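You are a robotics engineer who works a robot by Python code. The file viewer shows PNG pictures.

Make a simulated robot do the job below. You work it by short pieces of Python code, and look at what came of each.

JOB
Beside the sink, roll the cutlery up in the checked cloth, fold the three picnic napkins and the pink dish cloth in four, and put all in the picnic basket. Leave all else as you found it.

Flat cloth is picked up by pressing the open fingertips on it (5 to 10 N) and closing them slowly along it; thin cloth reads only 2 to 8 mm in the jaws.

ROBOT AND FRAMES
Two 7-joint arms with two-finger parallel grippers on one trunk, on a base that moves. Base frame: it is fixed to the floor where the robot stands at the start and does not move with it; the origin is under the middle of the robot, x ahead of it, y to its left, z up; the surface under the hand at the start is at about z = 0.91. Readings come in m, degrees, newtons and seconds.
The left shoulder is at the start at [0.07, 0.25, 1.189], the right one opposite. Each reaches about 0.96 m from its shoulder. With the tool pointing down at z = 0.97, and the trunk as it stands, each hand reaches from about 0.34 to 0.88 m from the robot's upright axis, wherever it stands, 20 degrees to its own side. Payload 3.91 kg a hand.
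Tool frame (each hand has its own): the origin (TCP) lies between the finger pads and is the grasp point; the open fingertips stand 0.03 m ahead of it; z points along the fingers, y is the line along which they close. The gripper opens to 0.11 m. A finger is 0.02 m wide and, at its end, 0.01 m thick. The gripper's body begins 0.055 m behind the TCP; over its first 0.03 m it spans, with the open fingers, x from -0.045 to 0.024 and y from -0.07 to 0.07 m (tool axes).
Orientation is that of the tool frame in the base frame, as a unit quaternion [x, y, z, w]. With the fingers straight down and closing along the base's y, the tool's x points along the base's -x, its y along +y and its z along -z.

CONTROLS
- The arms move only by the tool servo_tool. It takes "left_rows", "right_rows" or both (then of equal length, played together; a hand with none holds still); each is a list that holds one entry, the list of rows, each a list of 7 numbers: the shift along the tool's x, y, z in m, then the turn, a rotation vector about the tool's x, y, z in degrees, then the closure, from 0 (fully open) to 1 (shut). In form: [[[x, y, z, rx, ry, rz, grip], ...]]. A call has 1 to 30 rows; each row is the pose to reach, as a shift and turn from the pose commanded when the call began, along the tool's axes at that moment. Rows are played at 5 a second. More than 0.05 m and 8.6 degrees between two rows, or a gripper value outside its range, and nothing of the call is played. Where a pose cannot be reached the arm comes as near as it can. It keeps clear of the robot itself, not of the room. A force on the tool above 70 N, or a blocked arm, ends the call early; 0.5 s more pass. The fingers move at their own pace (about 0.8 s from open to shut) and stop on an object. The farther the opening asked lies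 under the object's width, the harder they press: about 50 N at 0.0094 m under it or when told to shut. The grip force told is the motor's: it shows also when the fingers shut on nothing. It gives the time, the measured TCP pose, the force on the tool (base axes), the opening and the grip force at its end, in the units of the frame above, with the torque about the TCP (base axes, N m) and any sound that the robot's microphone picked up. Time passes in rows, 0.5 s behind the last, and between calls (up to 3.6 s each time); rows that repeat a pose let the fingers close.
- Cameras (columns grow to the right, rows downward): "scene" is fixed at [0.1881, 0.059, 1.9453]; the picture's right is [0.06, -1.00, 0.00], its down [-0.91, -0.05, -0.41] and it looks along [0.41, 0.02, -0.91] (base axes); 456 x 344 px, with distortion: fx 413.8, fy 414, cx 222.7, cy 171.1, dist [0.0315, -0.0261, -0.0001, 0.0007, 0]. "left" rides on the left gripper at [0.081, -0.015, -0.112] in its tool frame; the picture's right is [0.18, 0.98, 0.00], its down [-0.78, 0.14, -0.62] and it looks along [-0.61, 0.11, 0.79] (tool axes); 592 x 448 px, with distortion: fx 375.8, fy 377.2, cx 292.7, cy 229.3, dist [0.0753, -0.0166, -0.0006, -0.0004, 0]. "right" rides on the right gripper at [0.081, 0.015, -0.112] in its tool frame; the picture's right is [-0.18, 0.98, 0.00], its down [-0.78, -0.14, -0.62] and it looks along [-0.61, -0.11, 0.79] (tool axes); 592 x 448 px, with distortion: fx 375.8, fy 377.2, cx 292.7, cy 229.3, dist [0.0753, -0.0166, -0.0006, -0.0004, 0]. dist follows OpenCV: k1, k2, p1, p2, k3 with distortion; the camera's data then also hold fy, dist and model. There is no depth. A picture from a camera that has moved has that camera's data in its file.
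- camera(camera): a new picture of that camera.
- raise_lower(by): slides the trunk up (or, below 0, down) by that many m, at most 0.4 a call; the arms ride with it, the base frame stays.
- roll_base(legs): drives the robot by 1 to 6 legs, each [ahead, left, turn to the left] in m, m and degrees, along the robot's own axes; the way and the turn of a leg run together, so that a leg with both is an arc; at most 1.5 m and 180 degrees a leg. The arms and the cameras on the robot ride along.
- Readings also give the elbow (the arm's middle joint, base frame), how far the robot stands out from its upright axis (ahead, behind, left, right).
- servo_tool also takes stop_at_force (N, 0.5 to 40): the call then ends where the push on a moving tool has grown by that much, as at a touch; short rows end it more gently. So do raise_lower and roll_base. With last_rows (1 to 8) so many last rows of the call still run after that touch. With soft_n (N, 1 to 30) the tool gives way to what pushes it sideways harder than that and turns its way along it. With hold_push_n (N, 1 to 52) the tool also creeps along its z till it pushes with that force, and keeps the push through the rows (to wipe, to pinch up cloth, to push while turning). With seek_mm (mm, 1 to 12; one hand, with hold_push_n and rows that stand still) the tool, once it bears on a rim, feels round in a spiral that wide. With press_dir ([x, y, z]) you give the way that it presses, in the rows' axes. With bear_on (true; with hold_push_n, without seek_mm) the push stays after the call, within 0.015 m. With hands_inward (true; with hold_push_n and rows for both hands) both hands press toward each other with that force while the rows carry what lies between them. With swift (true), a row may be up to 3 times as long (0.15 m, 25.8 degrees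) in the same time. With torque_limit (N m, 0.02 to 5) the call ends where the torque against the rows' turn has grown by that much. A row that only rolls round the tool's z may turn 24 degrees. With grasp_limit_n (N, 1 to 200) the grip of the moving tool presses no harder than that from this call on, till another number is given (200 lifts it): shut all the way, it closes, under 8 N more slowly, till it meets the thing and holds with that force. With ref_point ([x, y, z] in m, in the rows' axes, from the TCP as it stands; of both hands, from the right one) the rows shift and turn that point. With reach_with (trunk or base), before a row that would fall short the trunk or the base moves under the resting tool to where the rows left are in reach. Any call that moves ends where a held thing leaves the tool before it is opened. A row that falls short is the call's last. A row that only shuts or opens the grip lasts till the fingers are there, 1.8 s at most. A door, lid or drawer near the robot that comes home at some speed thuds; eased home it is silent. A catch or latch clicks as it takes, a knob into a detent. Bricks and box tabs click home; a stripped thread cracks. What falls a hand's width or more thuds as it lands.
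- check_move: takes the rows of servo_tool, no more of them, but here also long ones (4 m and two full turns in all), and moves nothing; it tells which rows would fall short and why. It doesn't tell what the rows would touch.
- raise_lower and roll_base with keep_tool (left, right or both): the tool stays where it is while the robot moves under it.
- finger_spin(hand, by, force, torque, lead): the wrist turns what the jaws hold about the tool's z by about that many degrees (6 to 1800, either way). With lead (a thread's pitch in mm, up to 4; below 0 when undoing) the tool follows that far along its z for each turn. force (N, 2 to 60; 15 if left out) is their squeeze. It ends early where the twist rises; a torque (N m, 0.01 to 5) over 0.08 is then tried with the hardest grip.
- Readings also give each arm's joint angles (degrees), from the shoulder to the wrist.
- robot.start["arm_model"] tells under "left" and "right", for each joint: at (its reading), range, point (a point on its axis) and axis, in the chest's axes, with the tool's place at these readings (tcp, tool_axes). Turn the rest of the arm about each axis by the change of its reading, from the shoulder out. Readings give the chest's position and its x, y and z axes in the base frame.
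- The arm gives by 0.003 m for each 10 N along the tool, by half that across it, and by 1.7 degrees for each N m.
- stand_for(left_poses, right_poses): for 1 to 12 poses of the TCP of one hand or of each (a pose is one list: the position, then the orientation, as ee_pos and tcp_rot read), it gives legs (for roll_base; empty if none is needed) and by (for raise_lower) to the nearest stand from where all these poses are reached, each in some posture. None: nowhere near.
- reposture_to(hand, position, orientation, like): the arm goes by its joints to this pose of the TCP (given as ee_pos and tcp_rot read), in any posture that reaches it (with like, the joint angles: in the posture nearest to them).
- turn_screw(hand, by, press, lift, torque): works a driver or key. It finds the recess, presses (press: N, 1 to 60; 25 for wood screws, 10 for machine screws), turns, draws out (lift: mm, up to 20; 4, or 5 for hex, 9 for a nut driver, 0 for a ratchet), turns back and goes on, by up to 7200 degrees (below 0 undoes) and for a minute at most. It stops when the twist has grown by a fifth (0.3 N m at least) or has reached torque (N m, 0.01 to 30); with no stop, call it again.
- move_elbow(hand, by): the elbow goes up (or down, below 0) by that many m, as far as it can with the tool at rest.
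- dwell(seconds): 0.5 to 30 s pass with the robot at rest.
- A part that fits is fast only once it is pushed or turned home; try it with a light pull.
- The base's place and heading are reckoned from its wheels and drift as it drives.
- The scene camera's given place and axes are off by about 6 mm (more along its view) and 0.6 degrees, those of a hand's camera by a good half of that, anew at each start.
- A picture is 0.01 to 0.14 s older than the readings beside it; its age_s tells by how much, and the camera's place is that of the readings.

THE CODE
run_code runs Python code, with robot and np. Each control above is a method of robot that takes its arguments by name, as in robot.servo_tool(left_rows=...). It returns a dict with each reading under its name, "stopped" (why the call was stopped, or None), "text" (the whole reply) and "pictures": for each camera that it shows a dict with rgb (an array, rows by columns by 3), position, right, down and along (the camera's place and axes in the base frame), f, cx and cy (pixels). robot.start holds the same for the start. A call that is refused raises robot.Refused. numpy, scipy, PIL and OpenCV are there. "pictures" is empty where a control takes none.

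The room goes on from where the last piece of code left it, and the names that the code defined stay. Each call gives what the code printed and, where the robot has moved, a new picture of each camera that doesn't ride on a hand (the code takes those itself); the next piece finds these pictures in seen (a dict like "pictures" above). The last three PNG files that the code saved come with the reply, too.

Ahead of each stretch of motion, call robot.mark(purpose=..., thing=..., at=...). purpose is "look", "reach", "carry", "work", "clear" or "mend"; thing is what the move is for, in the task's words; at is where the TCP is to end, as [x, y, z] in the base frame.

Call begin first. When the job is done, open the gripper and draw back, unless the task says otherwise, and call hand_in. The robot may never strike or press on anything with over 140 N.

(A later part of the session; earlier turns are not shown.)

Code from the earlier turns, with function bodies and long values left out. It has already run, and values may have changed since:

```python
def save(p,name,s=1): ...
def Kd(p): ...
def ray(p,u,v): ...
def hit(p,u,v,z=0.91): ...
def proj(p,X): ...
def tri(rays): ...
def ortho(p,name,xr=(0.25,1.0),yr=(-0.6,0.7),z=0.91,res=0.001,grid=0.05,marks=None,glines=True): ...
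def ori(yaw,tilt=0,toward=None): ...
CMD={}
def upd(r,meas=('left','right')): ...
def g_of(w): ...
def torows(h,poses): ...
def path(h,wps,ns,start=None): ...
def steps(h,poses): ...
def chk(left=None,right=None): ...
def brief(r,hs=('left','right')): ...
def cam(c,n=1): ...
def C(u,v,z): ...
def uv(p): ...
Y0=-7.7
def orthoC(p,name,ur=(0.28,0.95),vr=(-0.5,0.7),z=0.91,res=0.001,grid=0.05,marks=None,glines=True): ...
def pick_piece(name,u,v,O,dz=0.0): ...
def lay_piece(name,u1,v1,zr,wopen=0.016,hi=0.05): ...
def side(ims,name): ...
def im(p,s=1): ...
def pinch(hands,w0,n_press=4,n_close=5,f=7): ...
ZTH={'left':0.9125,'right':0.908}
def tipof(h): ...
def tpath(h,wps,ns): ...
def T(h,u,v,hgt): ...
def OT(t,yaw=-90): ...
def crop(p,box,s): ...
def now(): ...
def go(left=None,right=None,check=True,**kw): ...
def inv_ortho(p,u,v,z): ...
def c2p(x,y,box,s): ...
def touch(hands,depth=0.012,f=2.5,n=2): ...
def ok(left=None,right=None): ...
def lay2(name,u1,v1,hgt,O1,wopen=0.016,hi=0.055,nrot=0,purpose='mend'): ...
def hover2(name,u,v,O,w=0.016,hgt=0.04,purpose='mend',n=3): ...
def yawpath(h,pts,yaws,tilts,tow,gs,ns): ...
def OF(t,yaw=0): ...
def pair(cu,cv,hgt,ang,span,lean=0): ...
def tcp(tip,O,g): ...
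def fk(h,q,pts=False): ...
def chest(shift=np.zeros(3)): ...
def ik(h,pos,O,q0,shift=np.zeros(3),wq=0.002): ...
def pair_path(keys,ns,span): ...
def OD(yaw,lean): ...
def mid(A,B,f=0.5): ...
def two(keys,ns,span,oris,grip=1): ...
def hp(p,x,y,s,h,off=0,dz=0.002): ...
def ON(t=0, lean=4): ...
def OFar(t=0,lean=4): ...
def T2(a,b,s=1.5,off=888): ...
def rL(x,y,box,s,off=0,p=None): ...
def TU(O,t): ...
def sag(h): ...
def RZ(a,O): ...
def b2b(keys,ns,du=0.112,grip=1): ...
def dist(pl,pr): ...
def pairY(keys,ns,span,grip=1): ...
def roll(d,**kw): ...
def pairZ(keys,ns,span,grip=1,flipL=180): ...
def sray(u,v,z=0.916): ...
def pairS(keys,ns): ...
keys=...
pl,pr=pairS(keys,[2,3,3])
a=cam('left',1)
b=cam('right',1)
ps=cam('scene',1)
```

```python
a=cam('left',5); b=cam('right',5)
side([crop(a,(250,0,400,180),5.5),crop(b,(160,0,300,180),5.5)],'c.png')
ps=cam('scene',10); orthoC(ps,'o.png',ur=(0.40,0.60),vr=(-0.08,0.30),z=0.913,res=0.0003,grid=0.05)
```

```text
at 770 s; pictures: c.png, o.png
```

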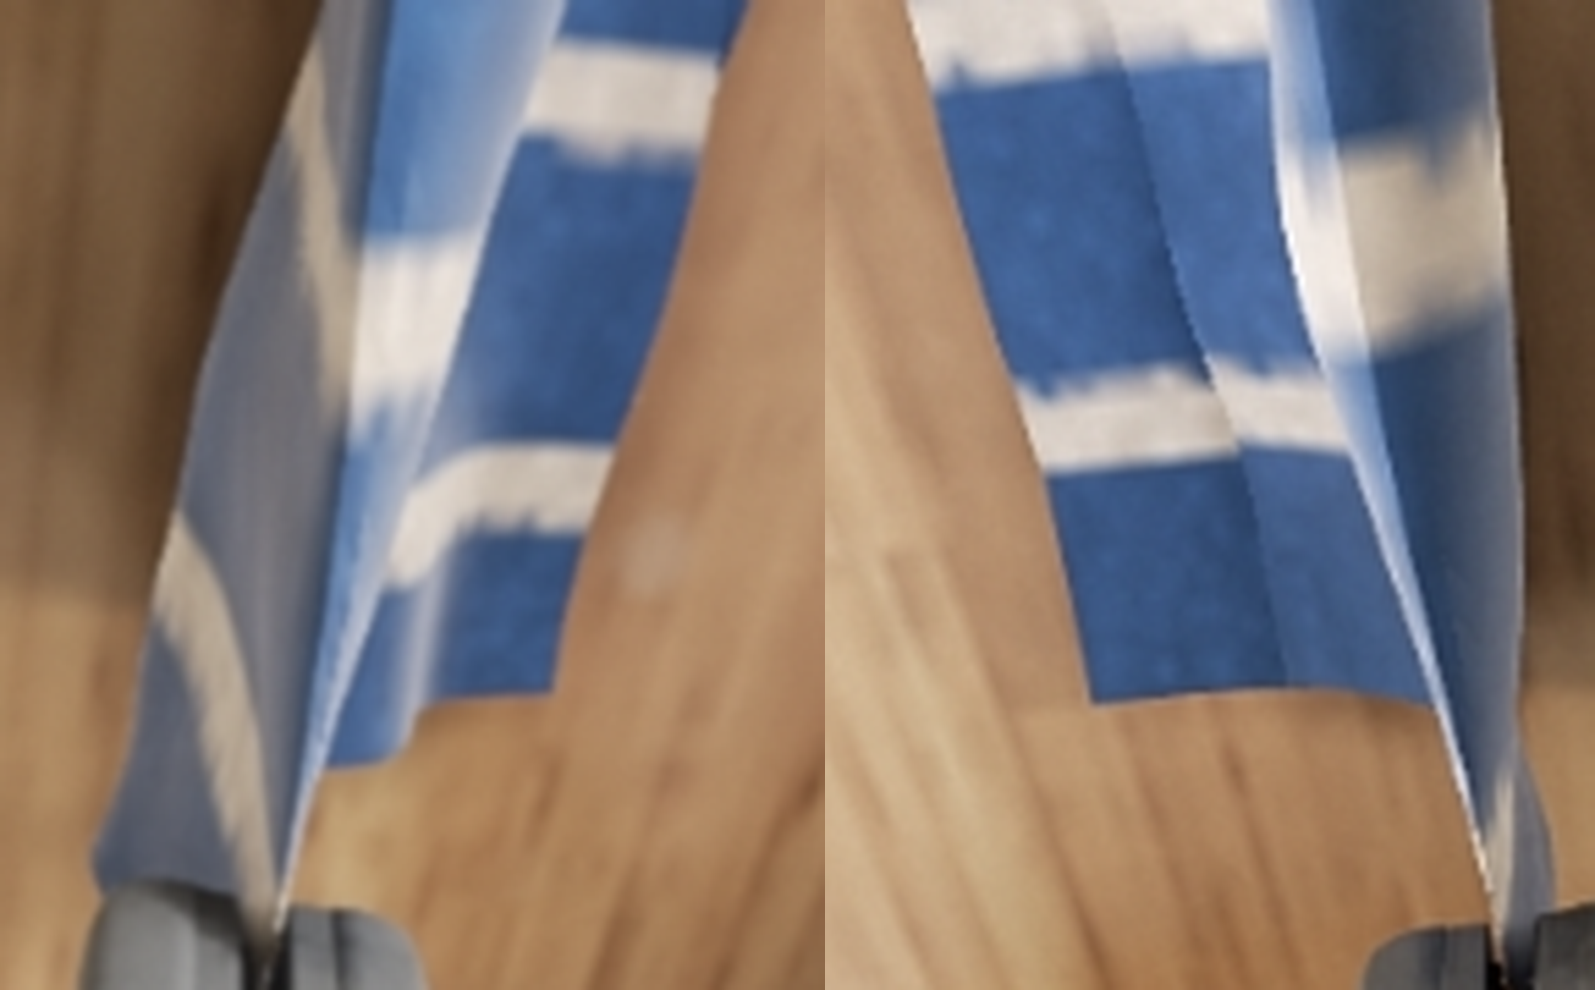

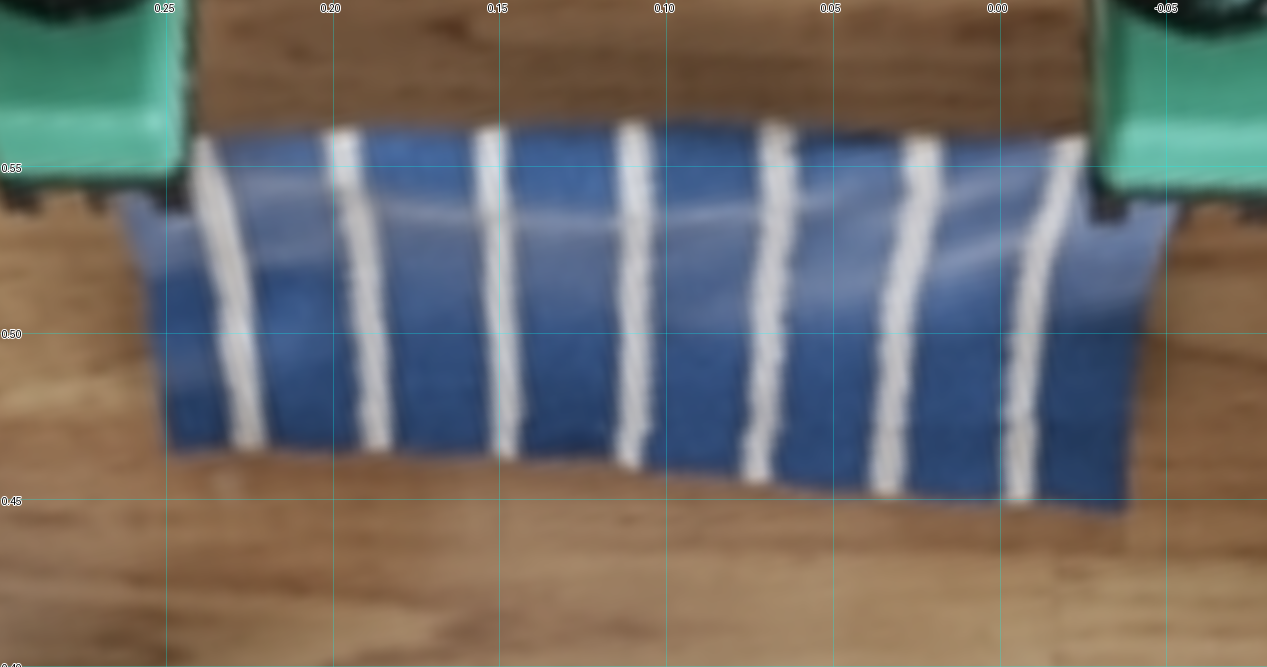

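```python
g=g_of(0.02)
keys=[(0.515,0.105,0.105,-90,-5,0.263,1),(0.555,0.105,0.065,-90,-10,0.263,1),(0.595,0.105,0.027,-90,-15,0.263,1),(0.615,0.105,0.012,-90,-18,0.263,1)]
pl,pr=pairS(keys,[3,3,3]); print(ok(pl,pr)); r=go(left=pl,right=pr)
a=cam('left',1); b=cam('right',1); side([im(a,1.5),im(b,1.5)],'h.png')
ps=cam('scene',4); orthoC(ps,'o.png',ur=(0.40,0.70),vr=(-0.08,0.30),z=0.913,res=0.0004,grid=0.05)
```

```text
(True, 'every row is in reach')
t 772.8 stopped None {}
  left [0.651  0.1506 0.9512] F [-0.2, -1.0, 0.0] w 0.0022 gf 10.2 q [98.8, 42.9, -112.8, 79.7, 109.7, -89.9, 123.6]
  right [ 0.6164 -0.1107  0.9475] F [0.9, 0.1, -0.2] w 0.0022 gf 11.5 q [85.2, 1.7, -91.1, 59.5, -78.5, 96.0, -32.2]
  extra {"left joints allow a turn about the tool's z of": [290.0, -50.0], "right joints allow a turn about the tool's z of": [210.0, -140.0]}
at 773 s; pictures: scene, h.png, o.png
```

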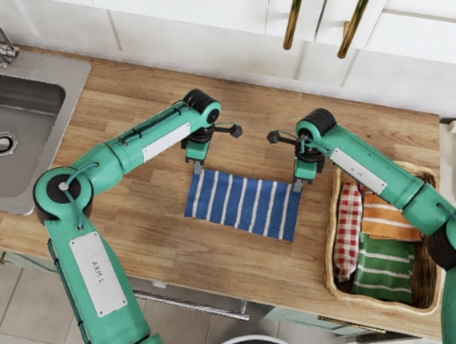

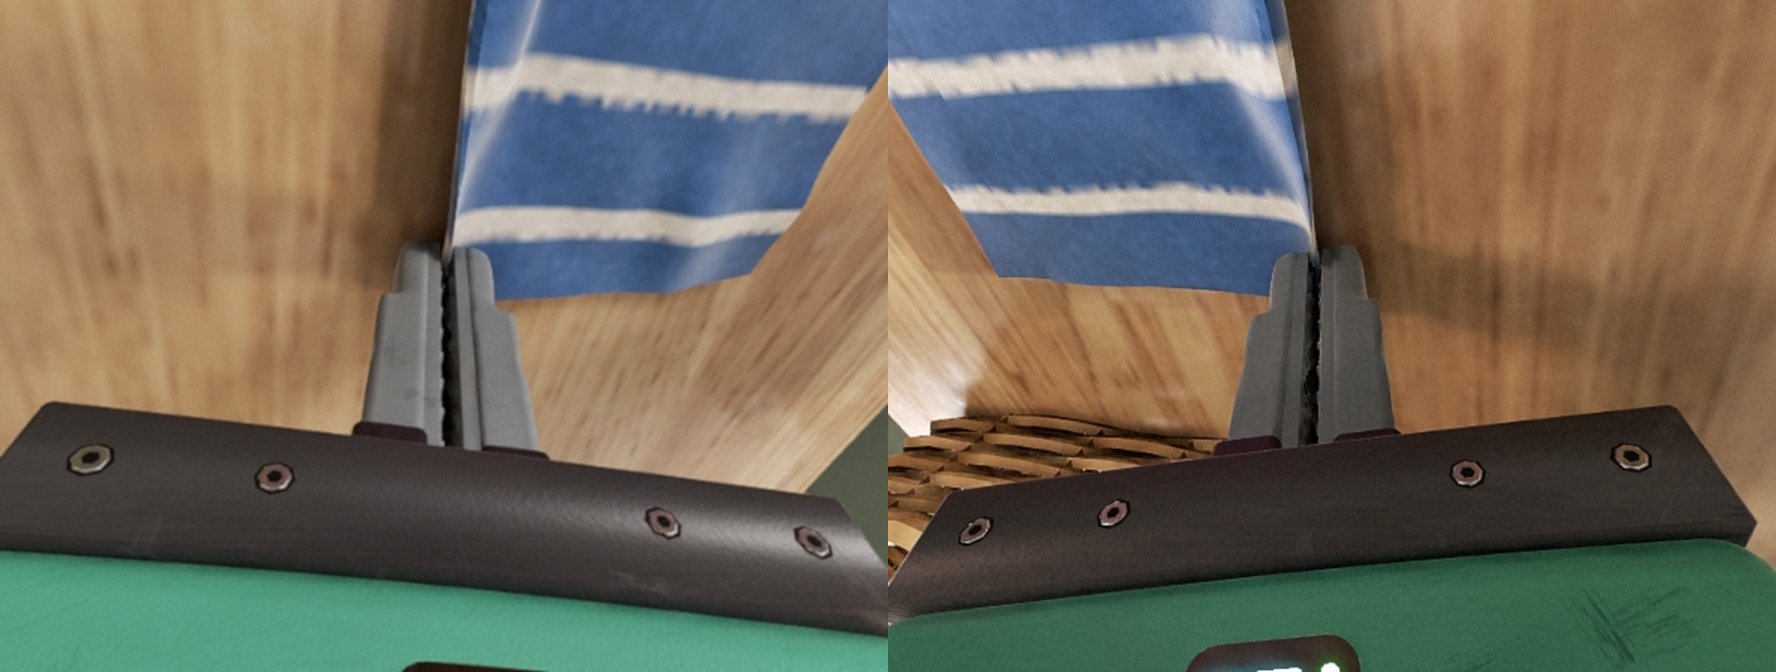

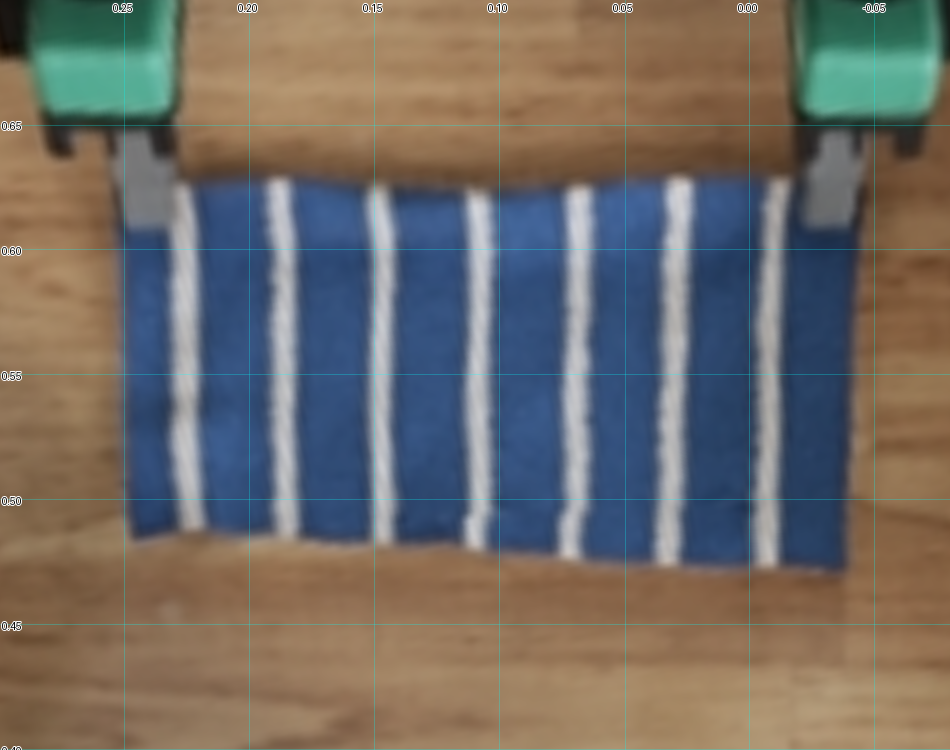

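```python
robot.mark(purpose='clear',thing='blue picnic napkin (halved)',at=T('right',0.625,-0.026,0.085).tolist())
keys=[(0.615,0.105,0.012,-90,-18,0.263,1),(0.616,0.105,0.012,-90,-18,0.263,g),(0.617,0.105,0.014,-90,-18,0.263,g),(0.628,0.105,0.06,-90,-10,0.263,g)]
pl,pr=pairS(keys,[2,1,3]); r=go(left=pl,right=pr,quiet=True)
vc=0.107; w0=0.052
robot.mark(purpose='reach',thing='blue picnic napkin (second fold)',at=T('right',0.607,vc,0.06).tolist())
pl=tpath('left',[(T('left',0.515,0.24,0.07),ori(Y0+25),g_of(0.04)),(T('left',0.488,0.175,0.055),ON(0,4),g_of(w0)),(T('left',0.493,vc,0.03),ON(0,3),g_of(w0))],[8,4,4])
pr=tpath('right',[(T('right',0.618,0.01,0.07),ori(Y0-155),g_of(0.04)),(T('right',0.613,0.07,0.055),OFar(0,4),g_of(0.046)),(T('right',0.607,vc,0.03),OFar(0,3),g_of(0.046))],[8,4,4])
print(dist(pl,pr),ok(pl,pr),steps('left',pl),steps('right',pr))
r=go(left=pl,right=pr)
a=cam('left',3); b=cam('right',3)
side([im(a,1.5),im(b,1.5)],'h.png')
orthoC(a,'ol.png',ur=(0.43,0.67),vr=(-0.08,0.30),z=ZTH['left']+0.003,res=0.0004,grid=0.02)
orthoC(b,'or.png',ur=(0.43,0.67),vr=(-0.08,0.30),z=ZTH['right']+0.003,res=0.0004,grid=0.02)
```

```text
[0.267, 0.268, 0.268, 0.267, 0.264, 0.26, 0.256, 0.252, 0.239, 0.214, 0.186, 0.163, 0.145, 0.131, 0.12, 0.114] (True, 'every row is in reach') (np.float64(0.022405813430160664), np.float64(8.210161868249038)) (np.float64(0.018215563785486933), np.float64(8.210161868249033))
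t 778.8 stopped None {}
  left [0.5021 0.0394 0.9686] F [-0.1, -1.2, 0.2] w 0.0522 gf 0.1 q [101.8, 46.9, -108.9, 120.8, 88.9, -76.6, 73.4]
  right [0.6181 0.0235 0.9657] F [1.0, -0.4, 0.0] w 0.0462 gf 0.1 q [90.2, -13.3, -96.3, 54.2, -83.9, 86.1, 66.9]
  extra {"left joints allow a turn about the tool's z of": [170.0, -100.0], "right joints allow a turn about the tool's z of": [110.0, -170.0]}
at 779 s; pictures: scene, h.png, ol.png, or.png
```

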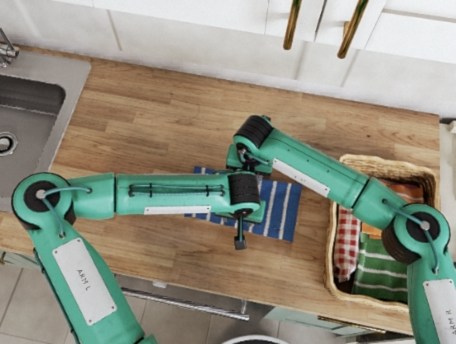

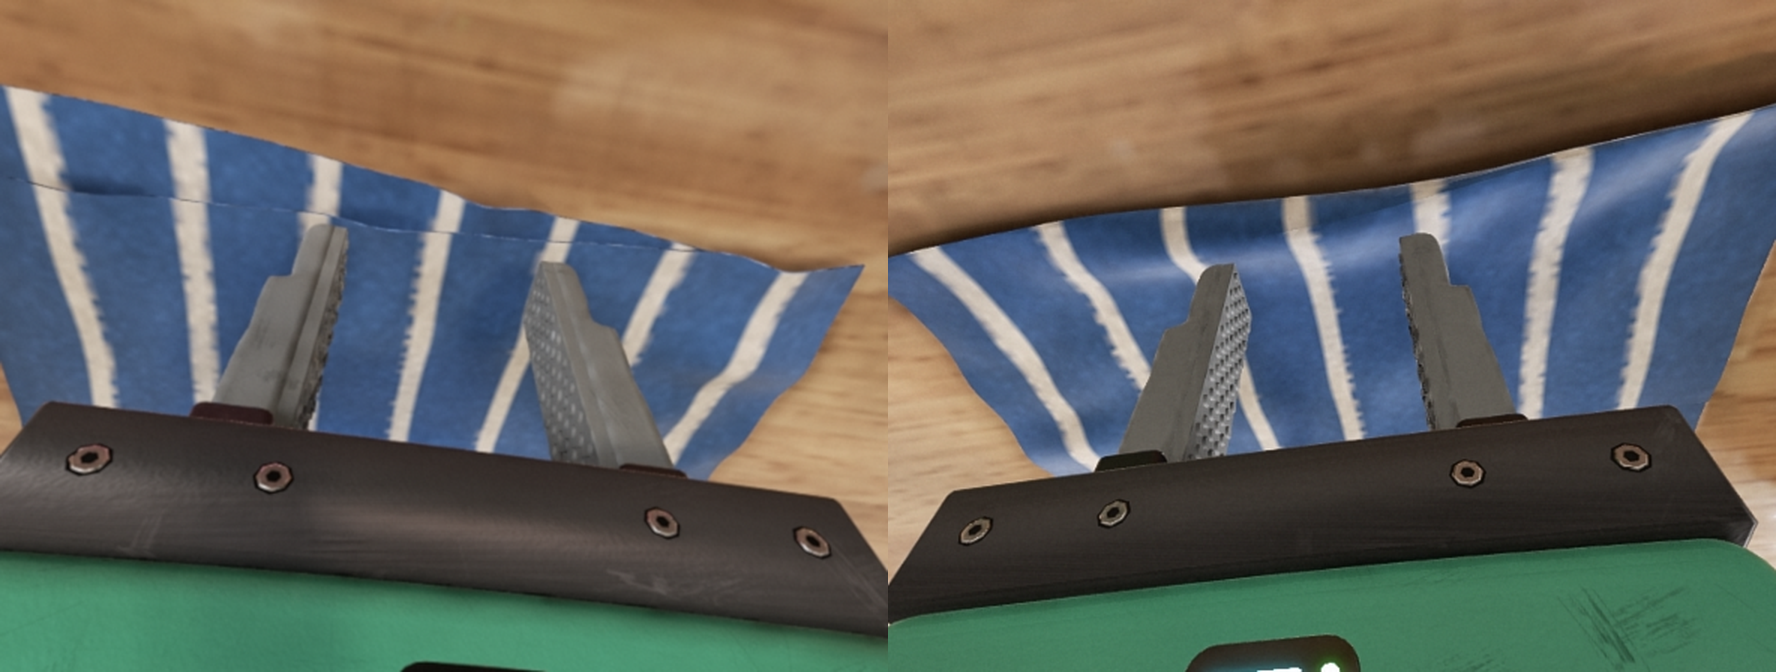

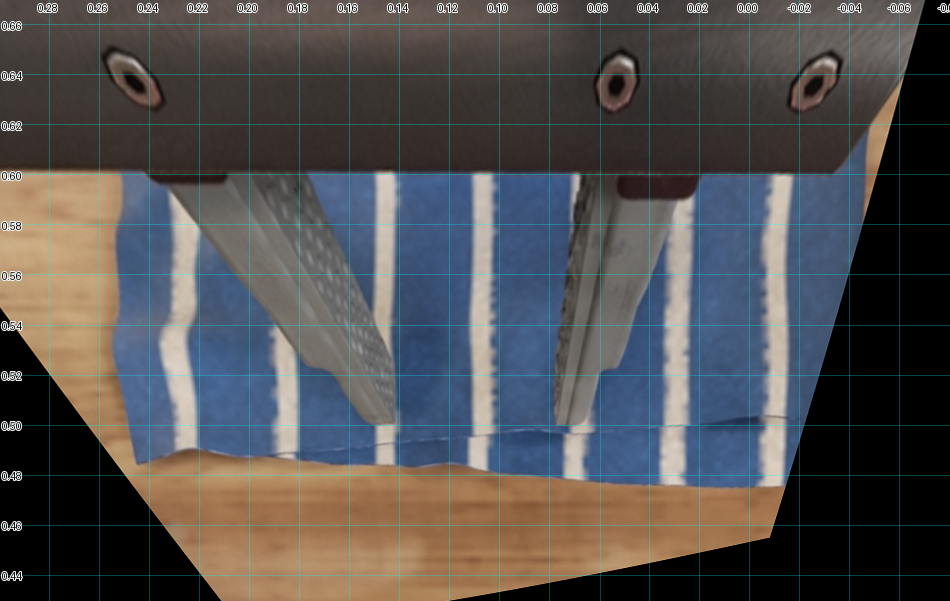

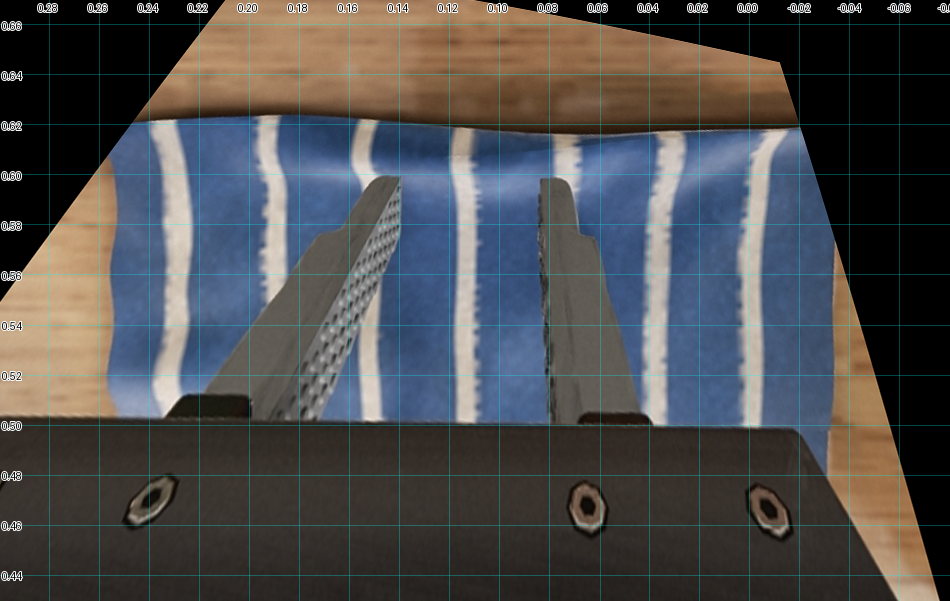

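```python
vl=0.105; vr=0.1115
robot.mark(purpose='reach',thing='blue picnic napkin (pinch midline)',at=T('right',0.608,vr,0.033).tolist())
pl=tpath('left',[(T('left',0.499,vl,0.010),ON(0,3),g_of(w0)),(T('left',0.499,vl,0.002),ON(0,3),g_of(w0))],[2,2])
pr=tpath('right',[(T('right',0.609,vr,0.010),OFar(0,3),g_of(0.046)),(T('right',0.609,vr,0.003),OFar(0,3),g_of(0.046))],[2,2])
r=go(left=pl,right=pr)
print(r['left_ft_force'],r['right_ft_force'])
robot.mark(purpose='work',thing='blue picnic napkin (pinch midline)',at=CMD['right'][0].tolist())
kw={}
for h,w in (('left',w0),('right',0.046)):
    p,O=CMD[h]; g0=g_of(w)
    kw[h]=[(p,O,g0)]*2+[(p,O,g0+(1-g0)*(k+1)/5) for k in range(5)]+[(p,O,1.0)]
r=go(hold_push_n=8,**kw)
a=cam('left',3); b=cam('right',3)
side([im(a,1.5),im(b,1.5)],'h.png')
orthoC(a,'ol.png',ur=(0.43,0.67),vr=(-0.08,0.30),z=ZTH['left']+0.003,res=0.0004,grid=0.02)
crop(a,(230,120,370,210),7).save('c.png')
```

```text
t 779.8 stopped None {}
  left [0.5074 0.0369 0.9439] F [0.5, -0.1, 5.7] w 0.0522 gf 0.0 q [100.1, 45.8, -110.9, 119.5, 86.2, -74.0, 73.7]
  right [0.621  0.0283 0.9396] F [0.2, 0.1, 4.2] w 0.0462 gf 0.1 q [88.0, -14.6, -97.5, 51.6, -84.9, 84.5, 65.7]
  extra {"left joints allow a turn about the tool's z of": [170.0, -100.0], "right joints allow a turn about the tool's z of": [110.0, -170.0]}
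[0.5, -0.1, 5.7] [0.2, 0.1, 4.2]
t 787.9 stopped None {}
  left [0.508  0.0368 0.9439] F [0.5, -1.9, 6.5] w 0.0036 gf 8.9 q [99.7, 45.9, -110.6, 119.1, 86.4, -74.2, 73.1]
  right [0.6208 0.0285 0.9397] F [-0.1, -0.4, 9.7] w 0.002 gf 50.5 q [88.0, -14.9, -97.5, 51.2, -84.9, 84.5, 65.6]
  extra {'left_mean force': [0.17, -1.2, 7.94], 'right_mean force': [0.25, 0.12, 7.88], "left joints allow a turn about the tool's z of": [170.0, -100.0], "right joints allow a turn about the tool's z of": [110.0, -170.0]}
at 788 s; pictures: scene, h.png, ol.png, c.png
```

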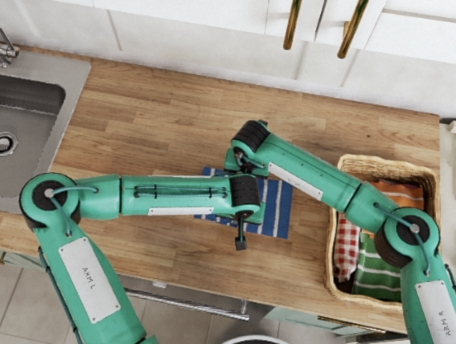

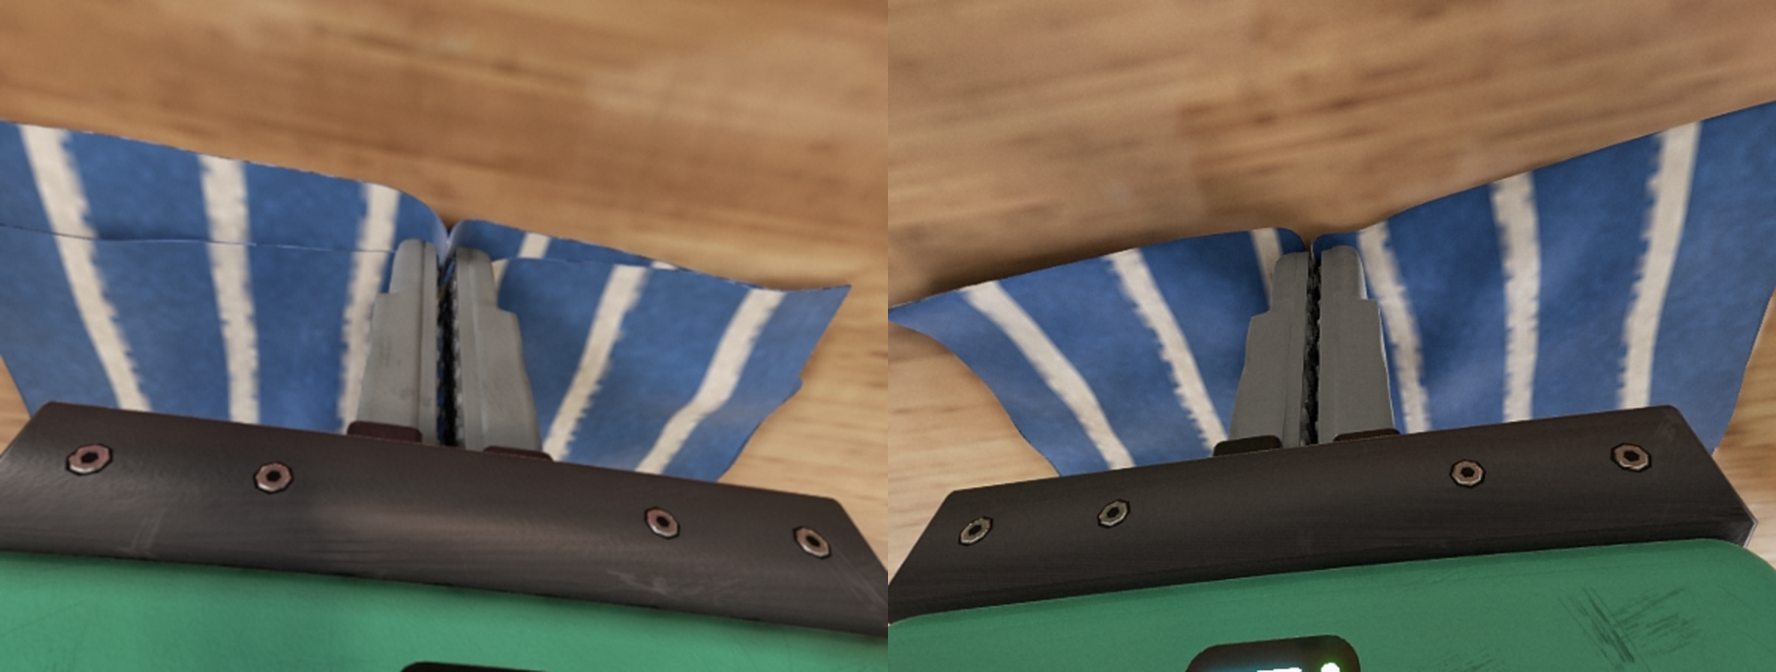

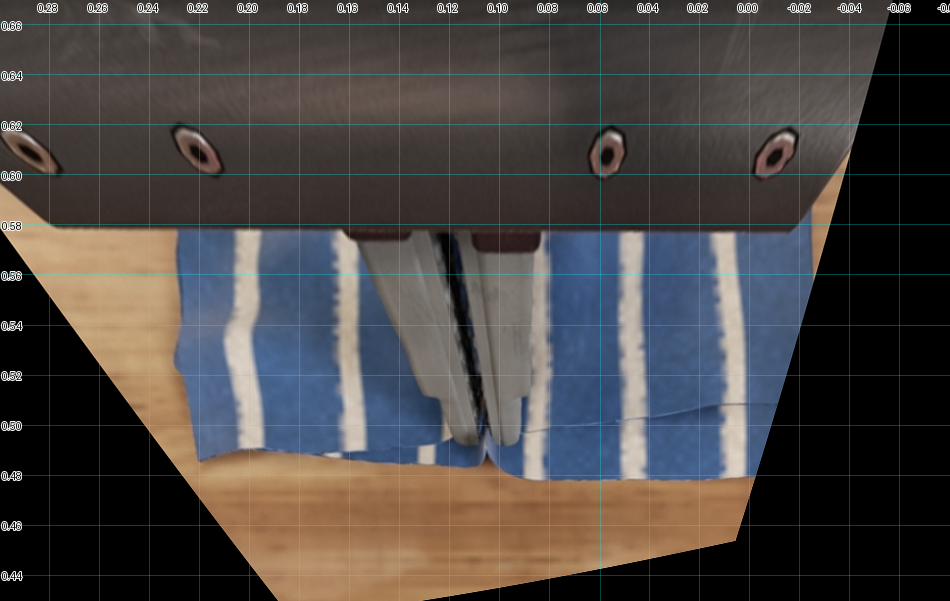

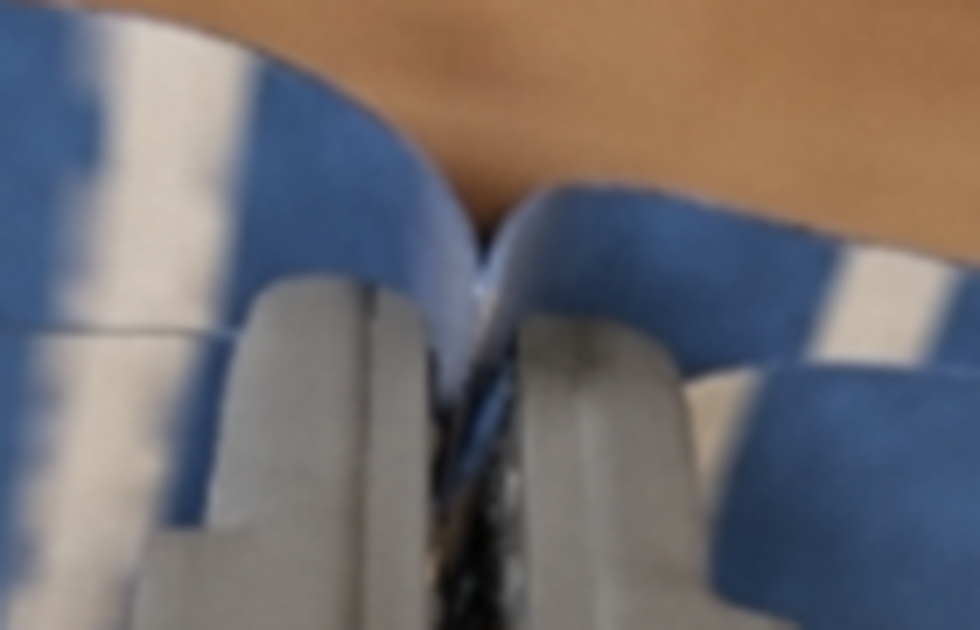

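```python
robot.mark(purpose='work',thing='blue picnic napkin (fold in four, lift)',at=T('right',0.51,-0.06,0.27).tolist())
du=0.111
pl,pr=b2b([(0.554,0.108,0.04,0,0),(0.548,0.105,0.13,0,0),(0.515,0.065,0.205,0,0),(0.462,-0.045,0.236,0,0),(0.455,-0.065,0.238,0,0)],[3,4,4,6,3],du=du)
print(ok(pl,pr))
r=go(left=pl,right=pr)
```

```text
(True, 'every row is in reach')
t 793.1 stopped None {}
  left [ 0.3843 -0.1181  1.1762] F [1.5, -1.9, -0.1] w 0.0036 gf 8.6 q [122.3, 23.3, -92.7, 119.1, 116.8, -85.6, 94.7]
  right [ 0.5006 -0.1346  1.1738] F [-0.4, 0.2, -0.1] w 0.002 gf 50.2 q [105.6, 15.0, -83.2, 93.1, -69.9, 100.4, 80.6]
  extra {"left joints allow a turn about the tool's z of": [180.0, -120.0], "right joints allow a turn about the tool's z of": [130.0, -170.0]}
at 793 s; pictures: scene
```

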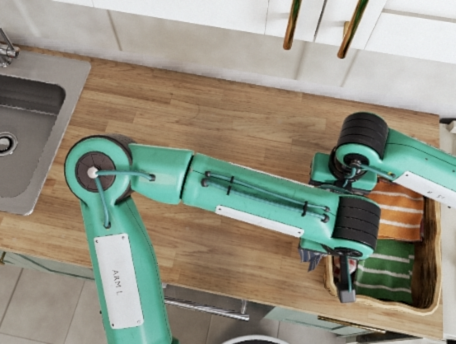

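```python
a=cam('left',1); b=cam('right',1)
side([crop(a,(200,0,400,270),3.5),crop(b,(200,0,400,270),3.5)],'h.png')
side([im(a,1.3),im(b,1.3)],'h2.png')
ps=cam('scene',1); crop(ps,(270,160,456,344),5).save('s.png')
```

```text
at 794 s; pictures: h.png, h2.png, s.png
```

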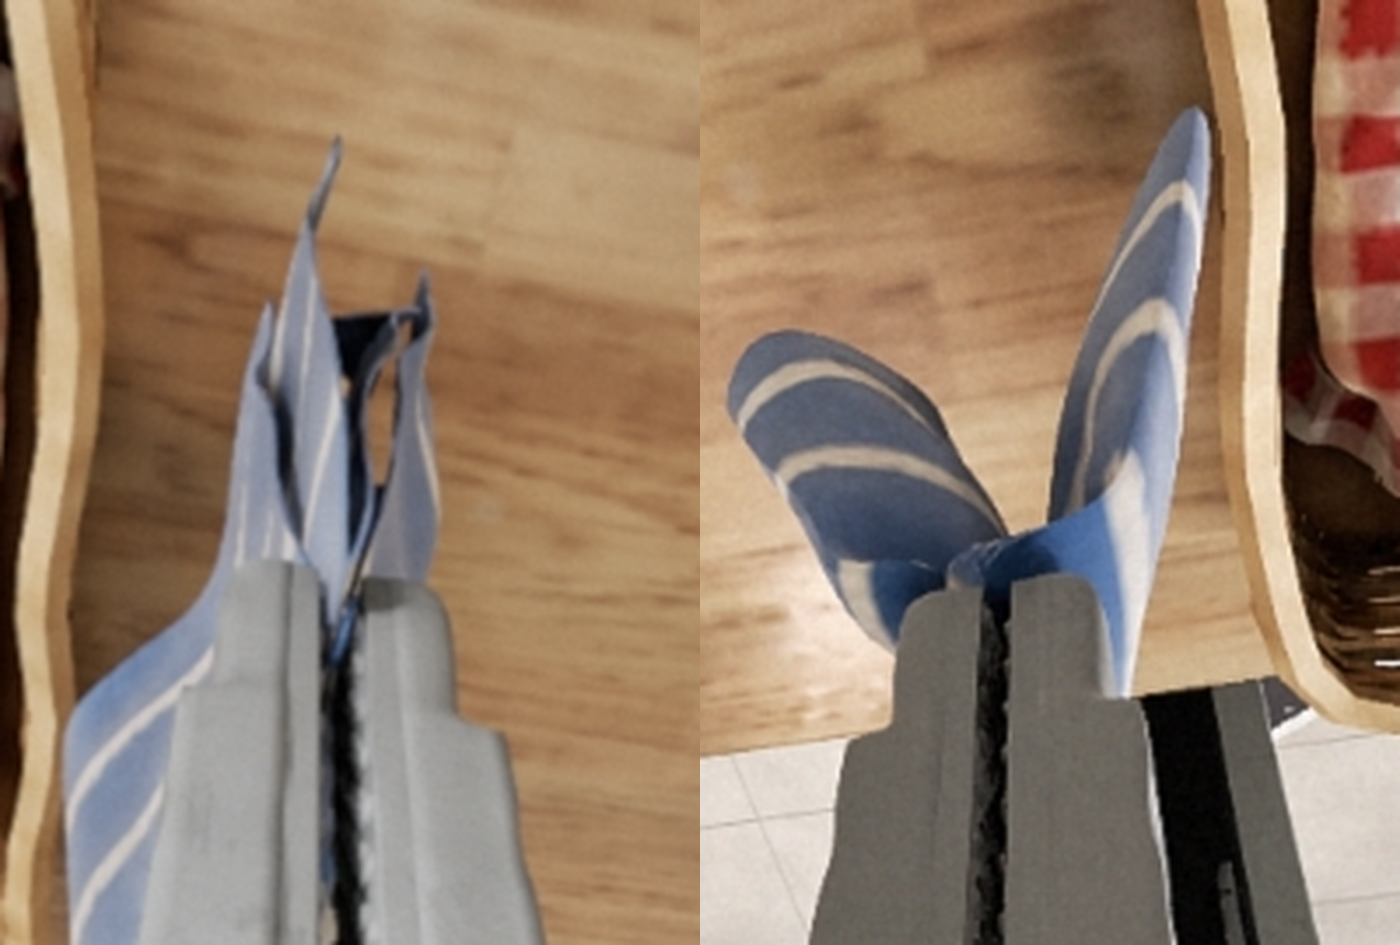

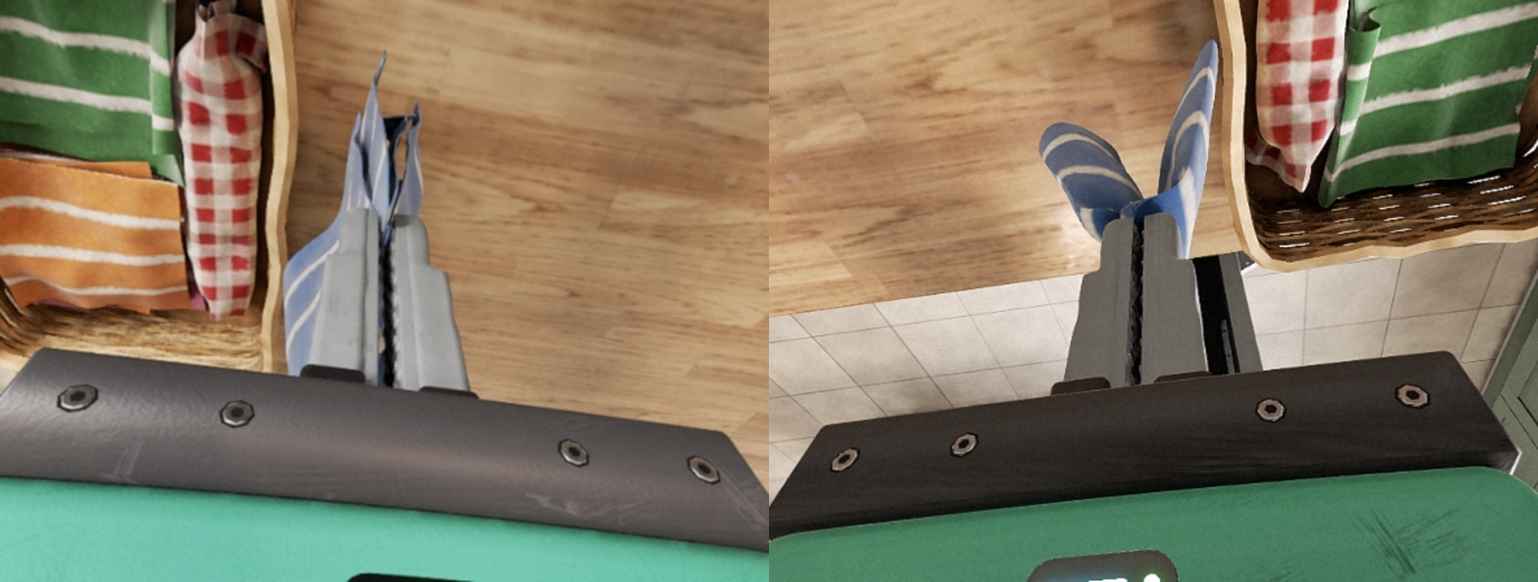

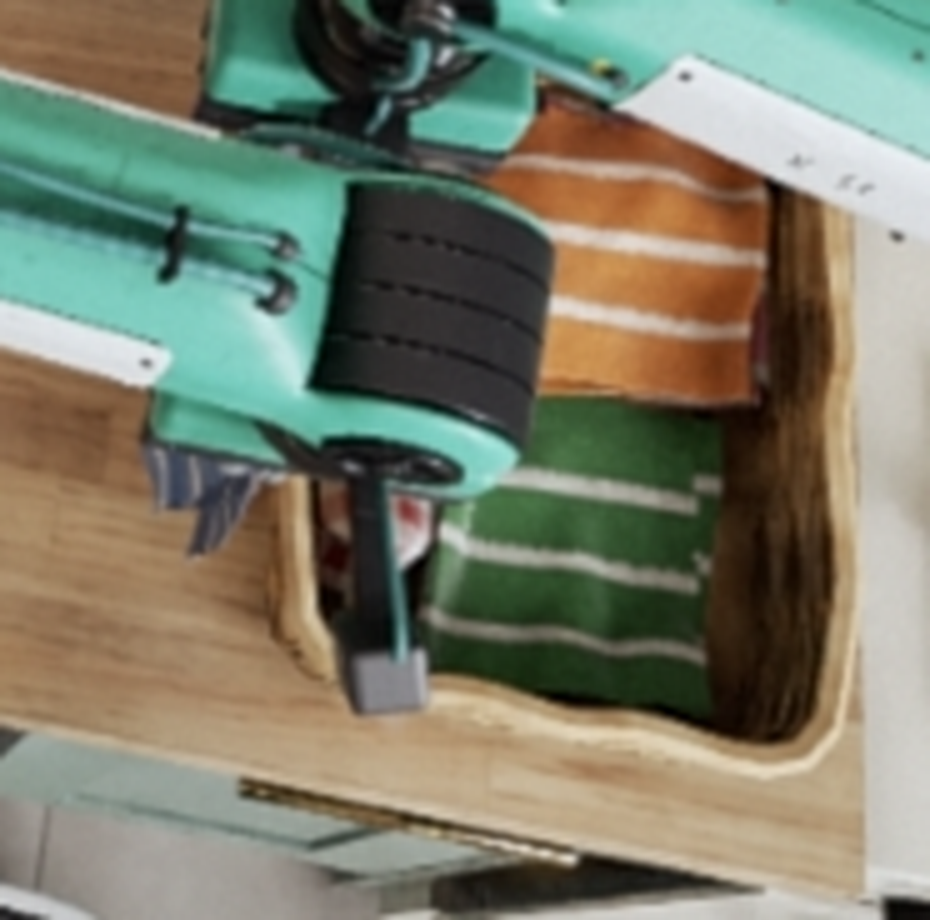

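```python
uc=0.455
robot.mark(purpose='carry',thing='blue picnic napkin into the picnic basket',at=T('right',uc+0.055,-0.335,0.055).tolist())
keys=[(uc,-0.063,0.188,0,0),(uc,-0.13,0.172,0,0),(uc,-0.21,0.14,0,0),(uc,-0.264,0.096,0,0)]
pl,pr=b2b(keys,[3,4,4,4],du=du)
rest=[(uc,-0.303,0.055,0,0),(uc,-0.335,0.025,0,0)]
pl2,pr2=b2b(keys+rest,[3,4,4,4,3,3],du=du); print(ok(pl2,pr2))
r=go(left=pl,right=pr)
a=cam('left',1); b=cam('right',1)
side([im(a,1.5),im(b,1.5)],'h.png')
ps=cam('scene',1); crop(ps,(270,160,456,344),5).save('s.png')
```

```text
(True, 'every row is in reach')
t 797.4 stopped None {}
  left [ 0.3584 -0.3156  1.0339] F [0.6, -1.3, 0.1] w 0.0036 gf 8.0 q [110.0, -7.9, -101.2, 98.9, 104.0, -75.1, 104.0]
  right [ 0.4739 -0.3323  1.0317] F [0.2, -0.1, -0.2] w 0.002 gf 50.1 q [93.5, 43.8, -89.3, 111.8, -82.5, 93.4, 67.7]
  extra {"left joints allow a turn about the tool's z of": [170.0, -70.0], "right joints allow a turn about the tool's z of": [100.0, -170.0]}
at 797 s; pictures: scene, h.png, s.png
```

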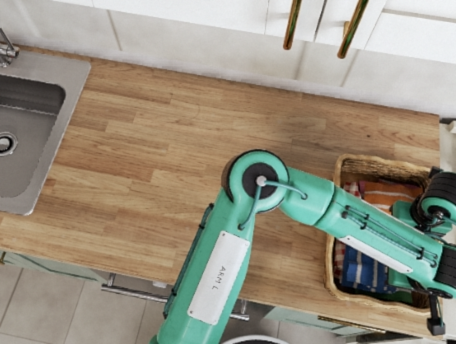

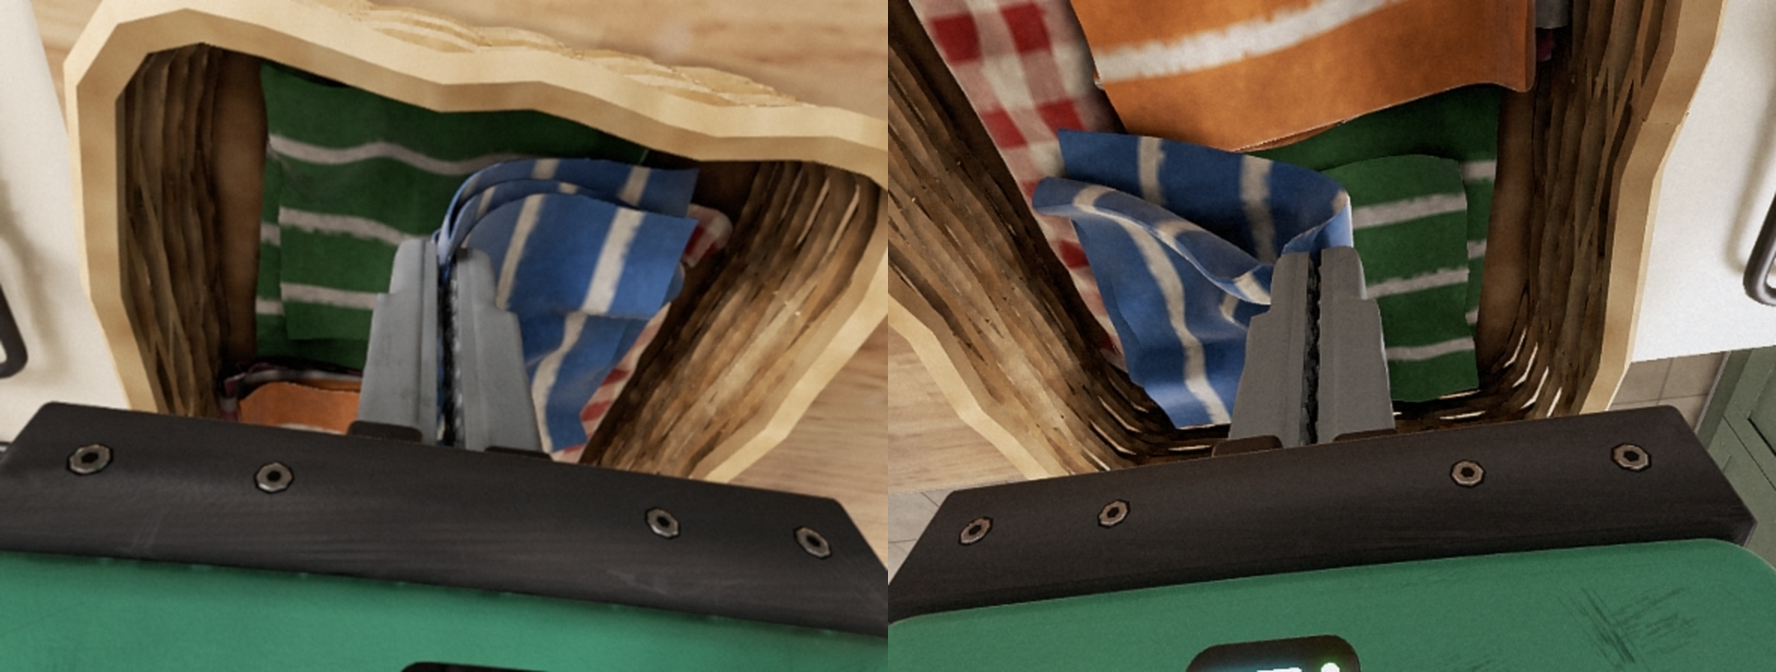

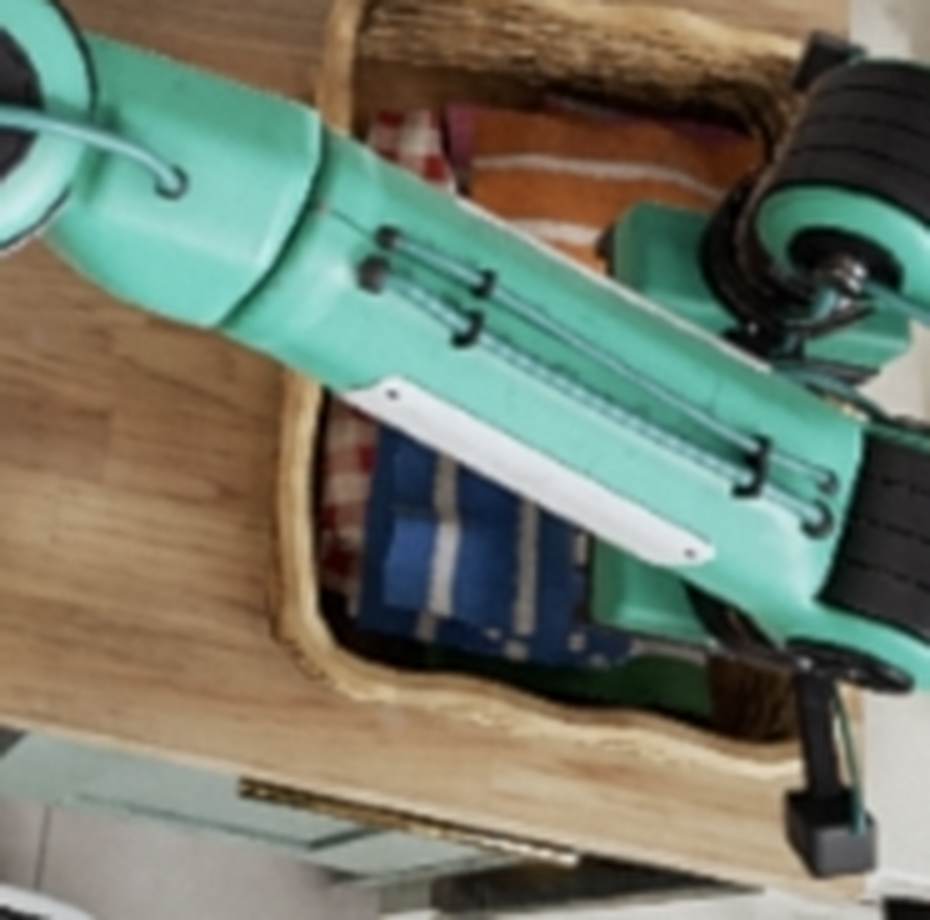

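```python
pl,pr=b2b([(uc,-0.304,0.056,0,0),(uc,-0.336,0.025,0,0)],[3,4],du=0.113)
r=go(left=pl,right=pr)
a=cam('left',2); b=cam('right',2)
side([im(a,1.5),im(b,1.5)],'h.png')
ps=cam('scene',1); crop(ps,(270,160,456,344),5).save('s.png')
```

```text
t 799.3 stopped None {}
  left [ 0.3485 -0.3874  0.9621] F [1.9, -1.7, 0.1] w 0.0036 gf 9.0 q [103.5, -19.4, -106.3, 86.0, 100.7, -71.8, 103.0]
  right [ 0.4647 -0.4048  0.9598] F [-1.2, 0.2, -0.2] w 0.002 gf 49.8 q [88.4, 53.0, -93.9, 112.5, -89.0, 87.7, 58.8]
  extra {"left joints allow a turn about the tool's z of": [180.0, -70.0], "right joints allow a turn about the tool's z of": [110.0, -170.0]}
at 799 s; pictures: scene, h.png, s.png
```

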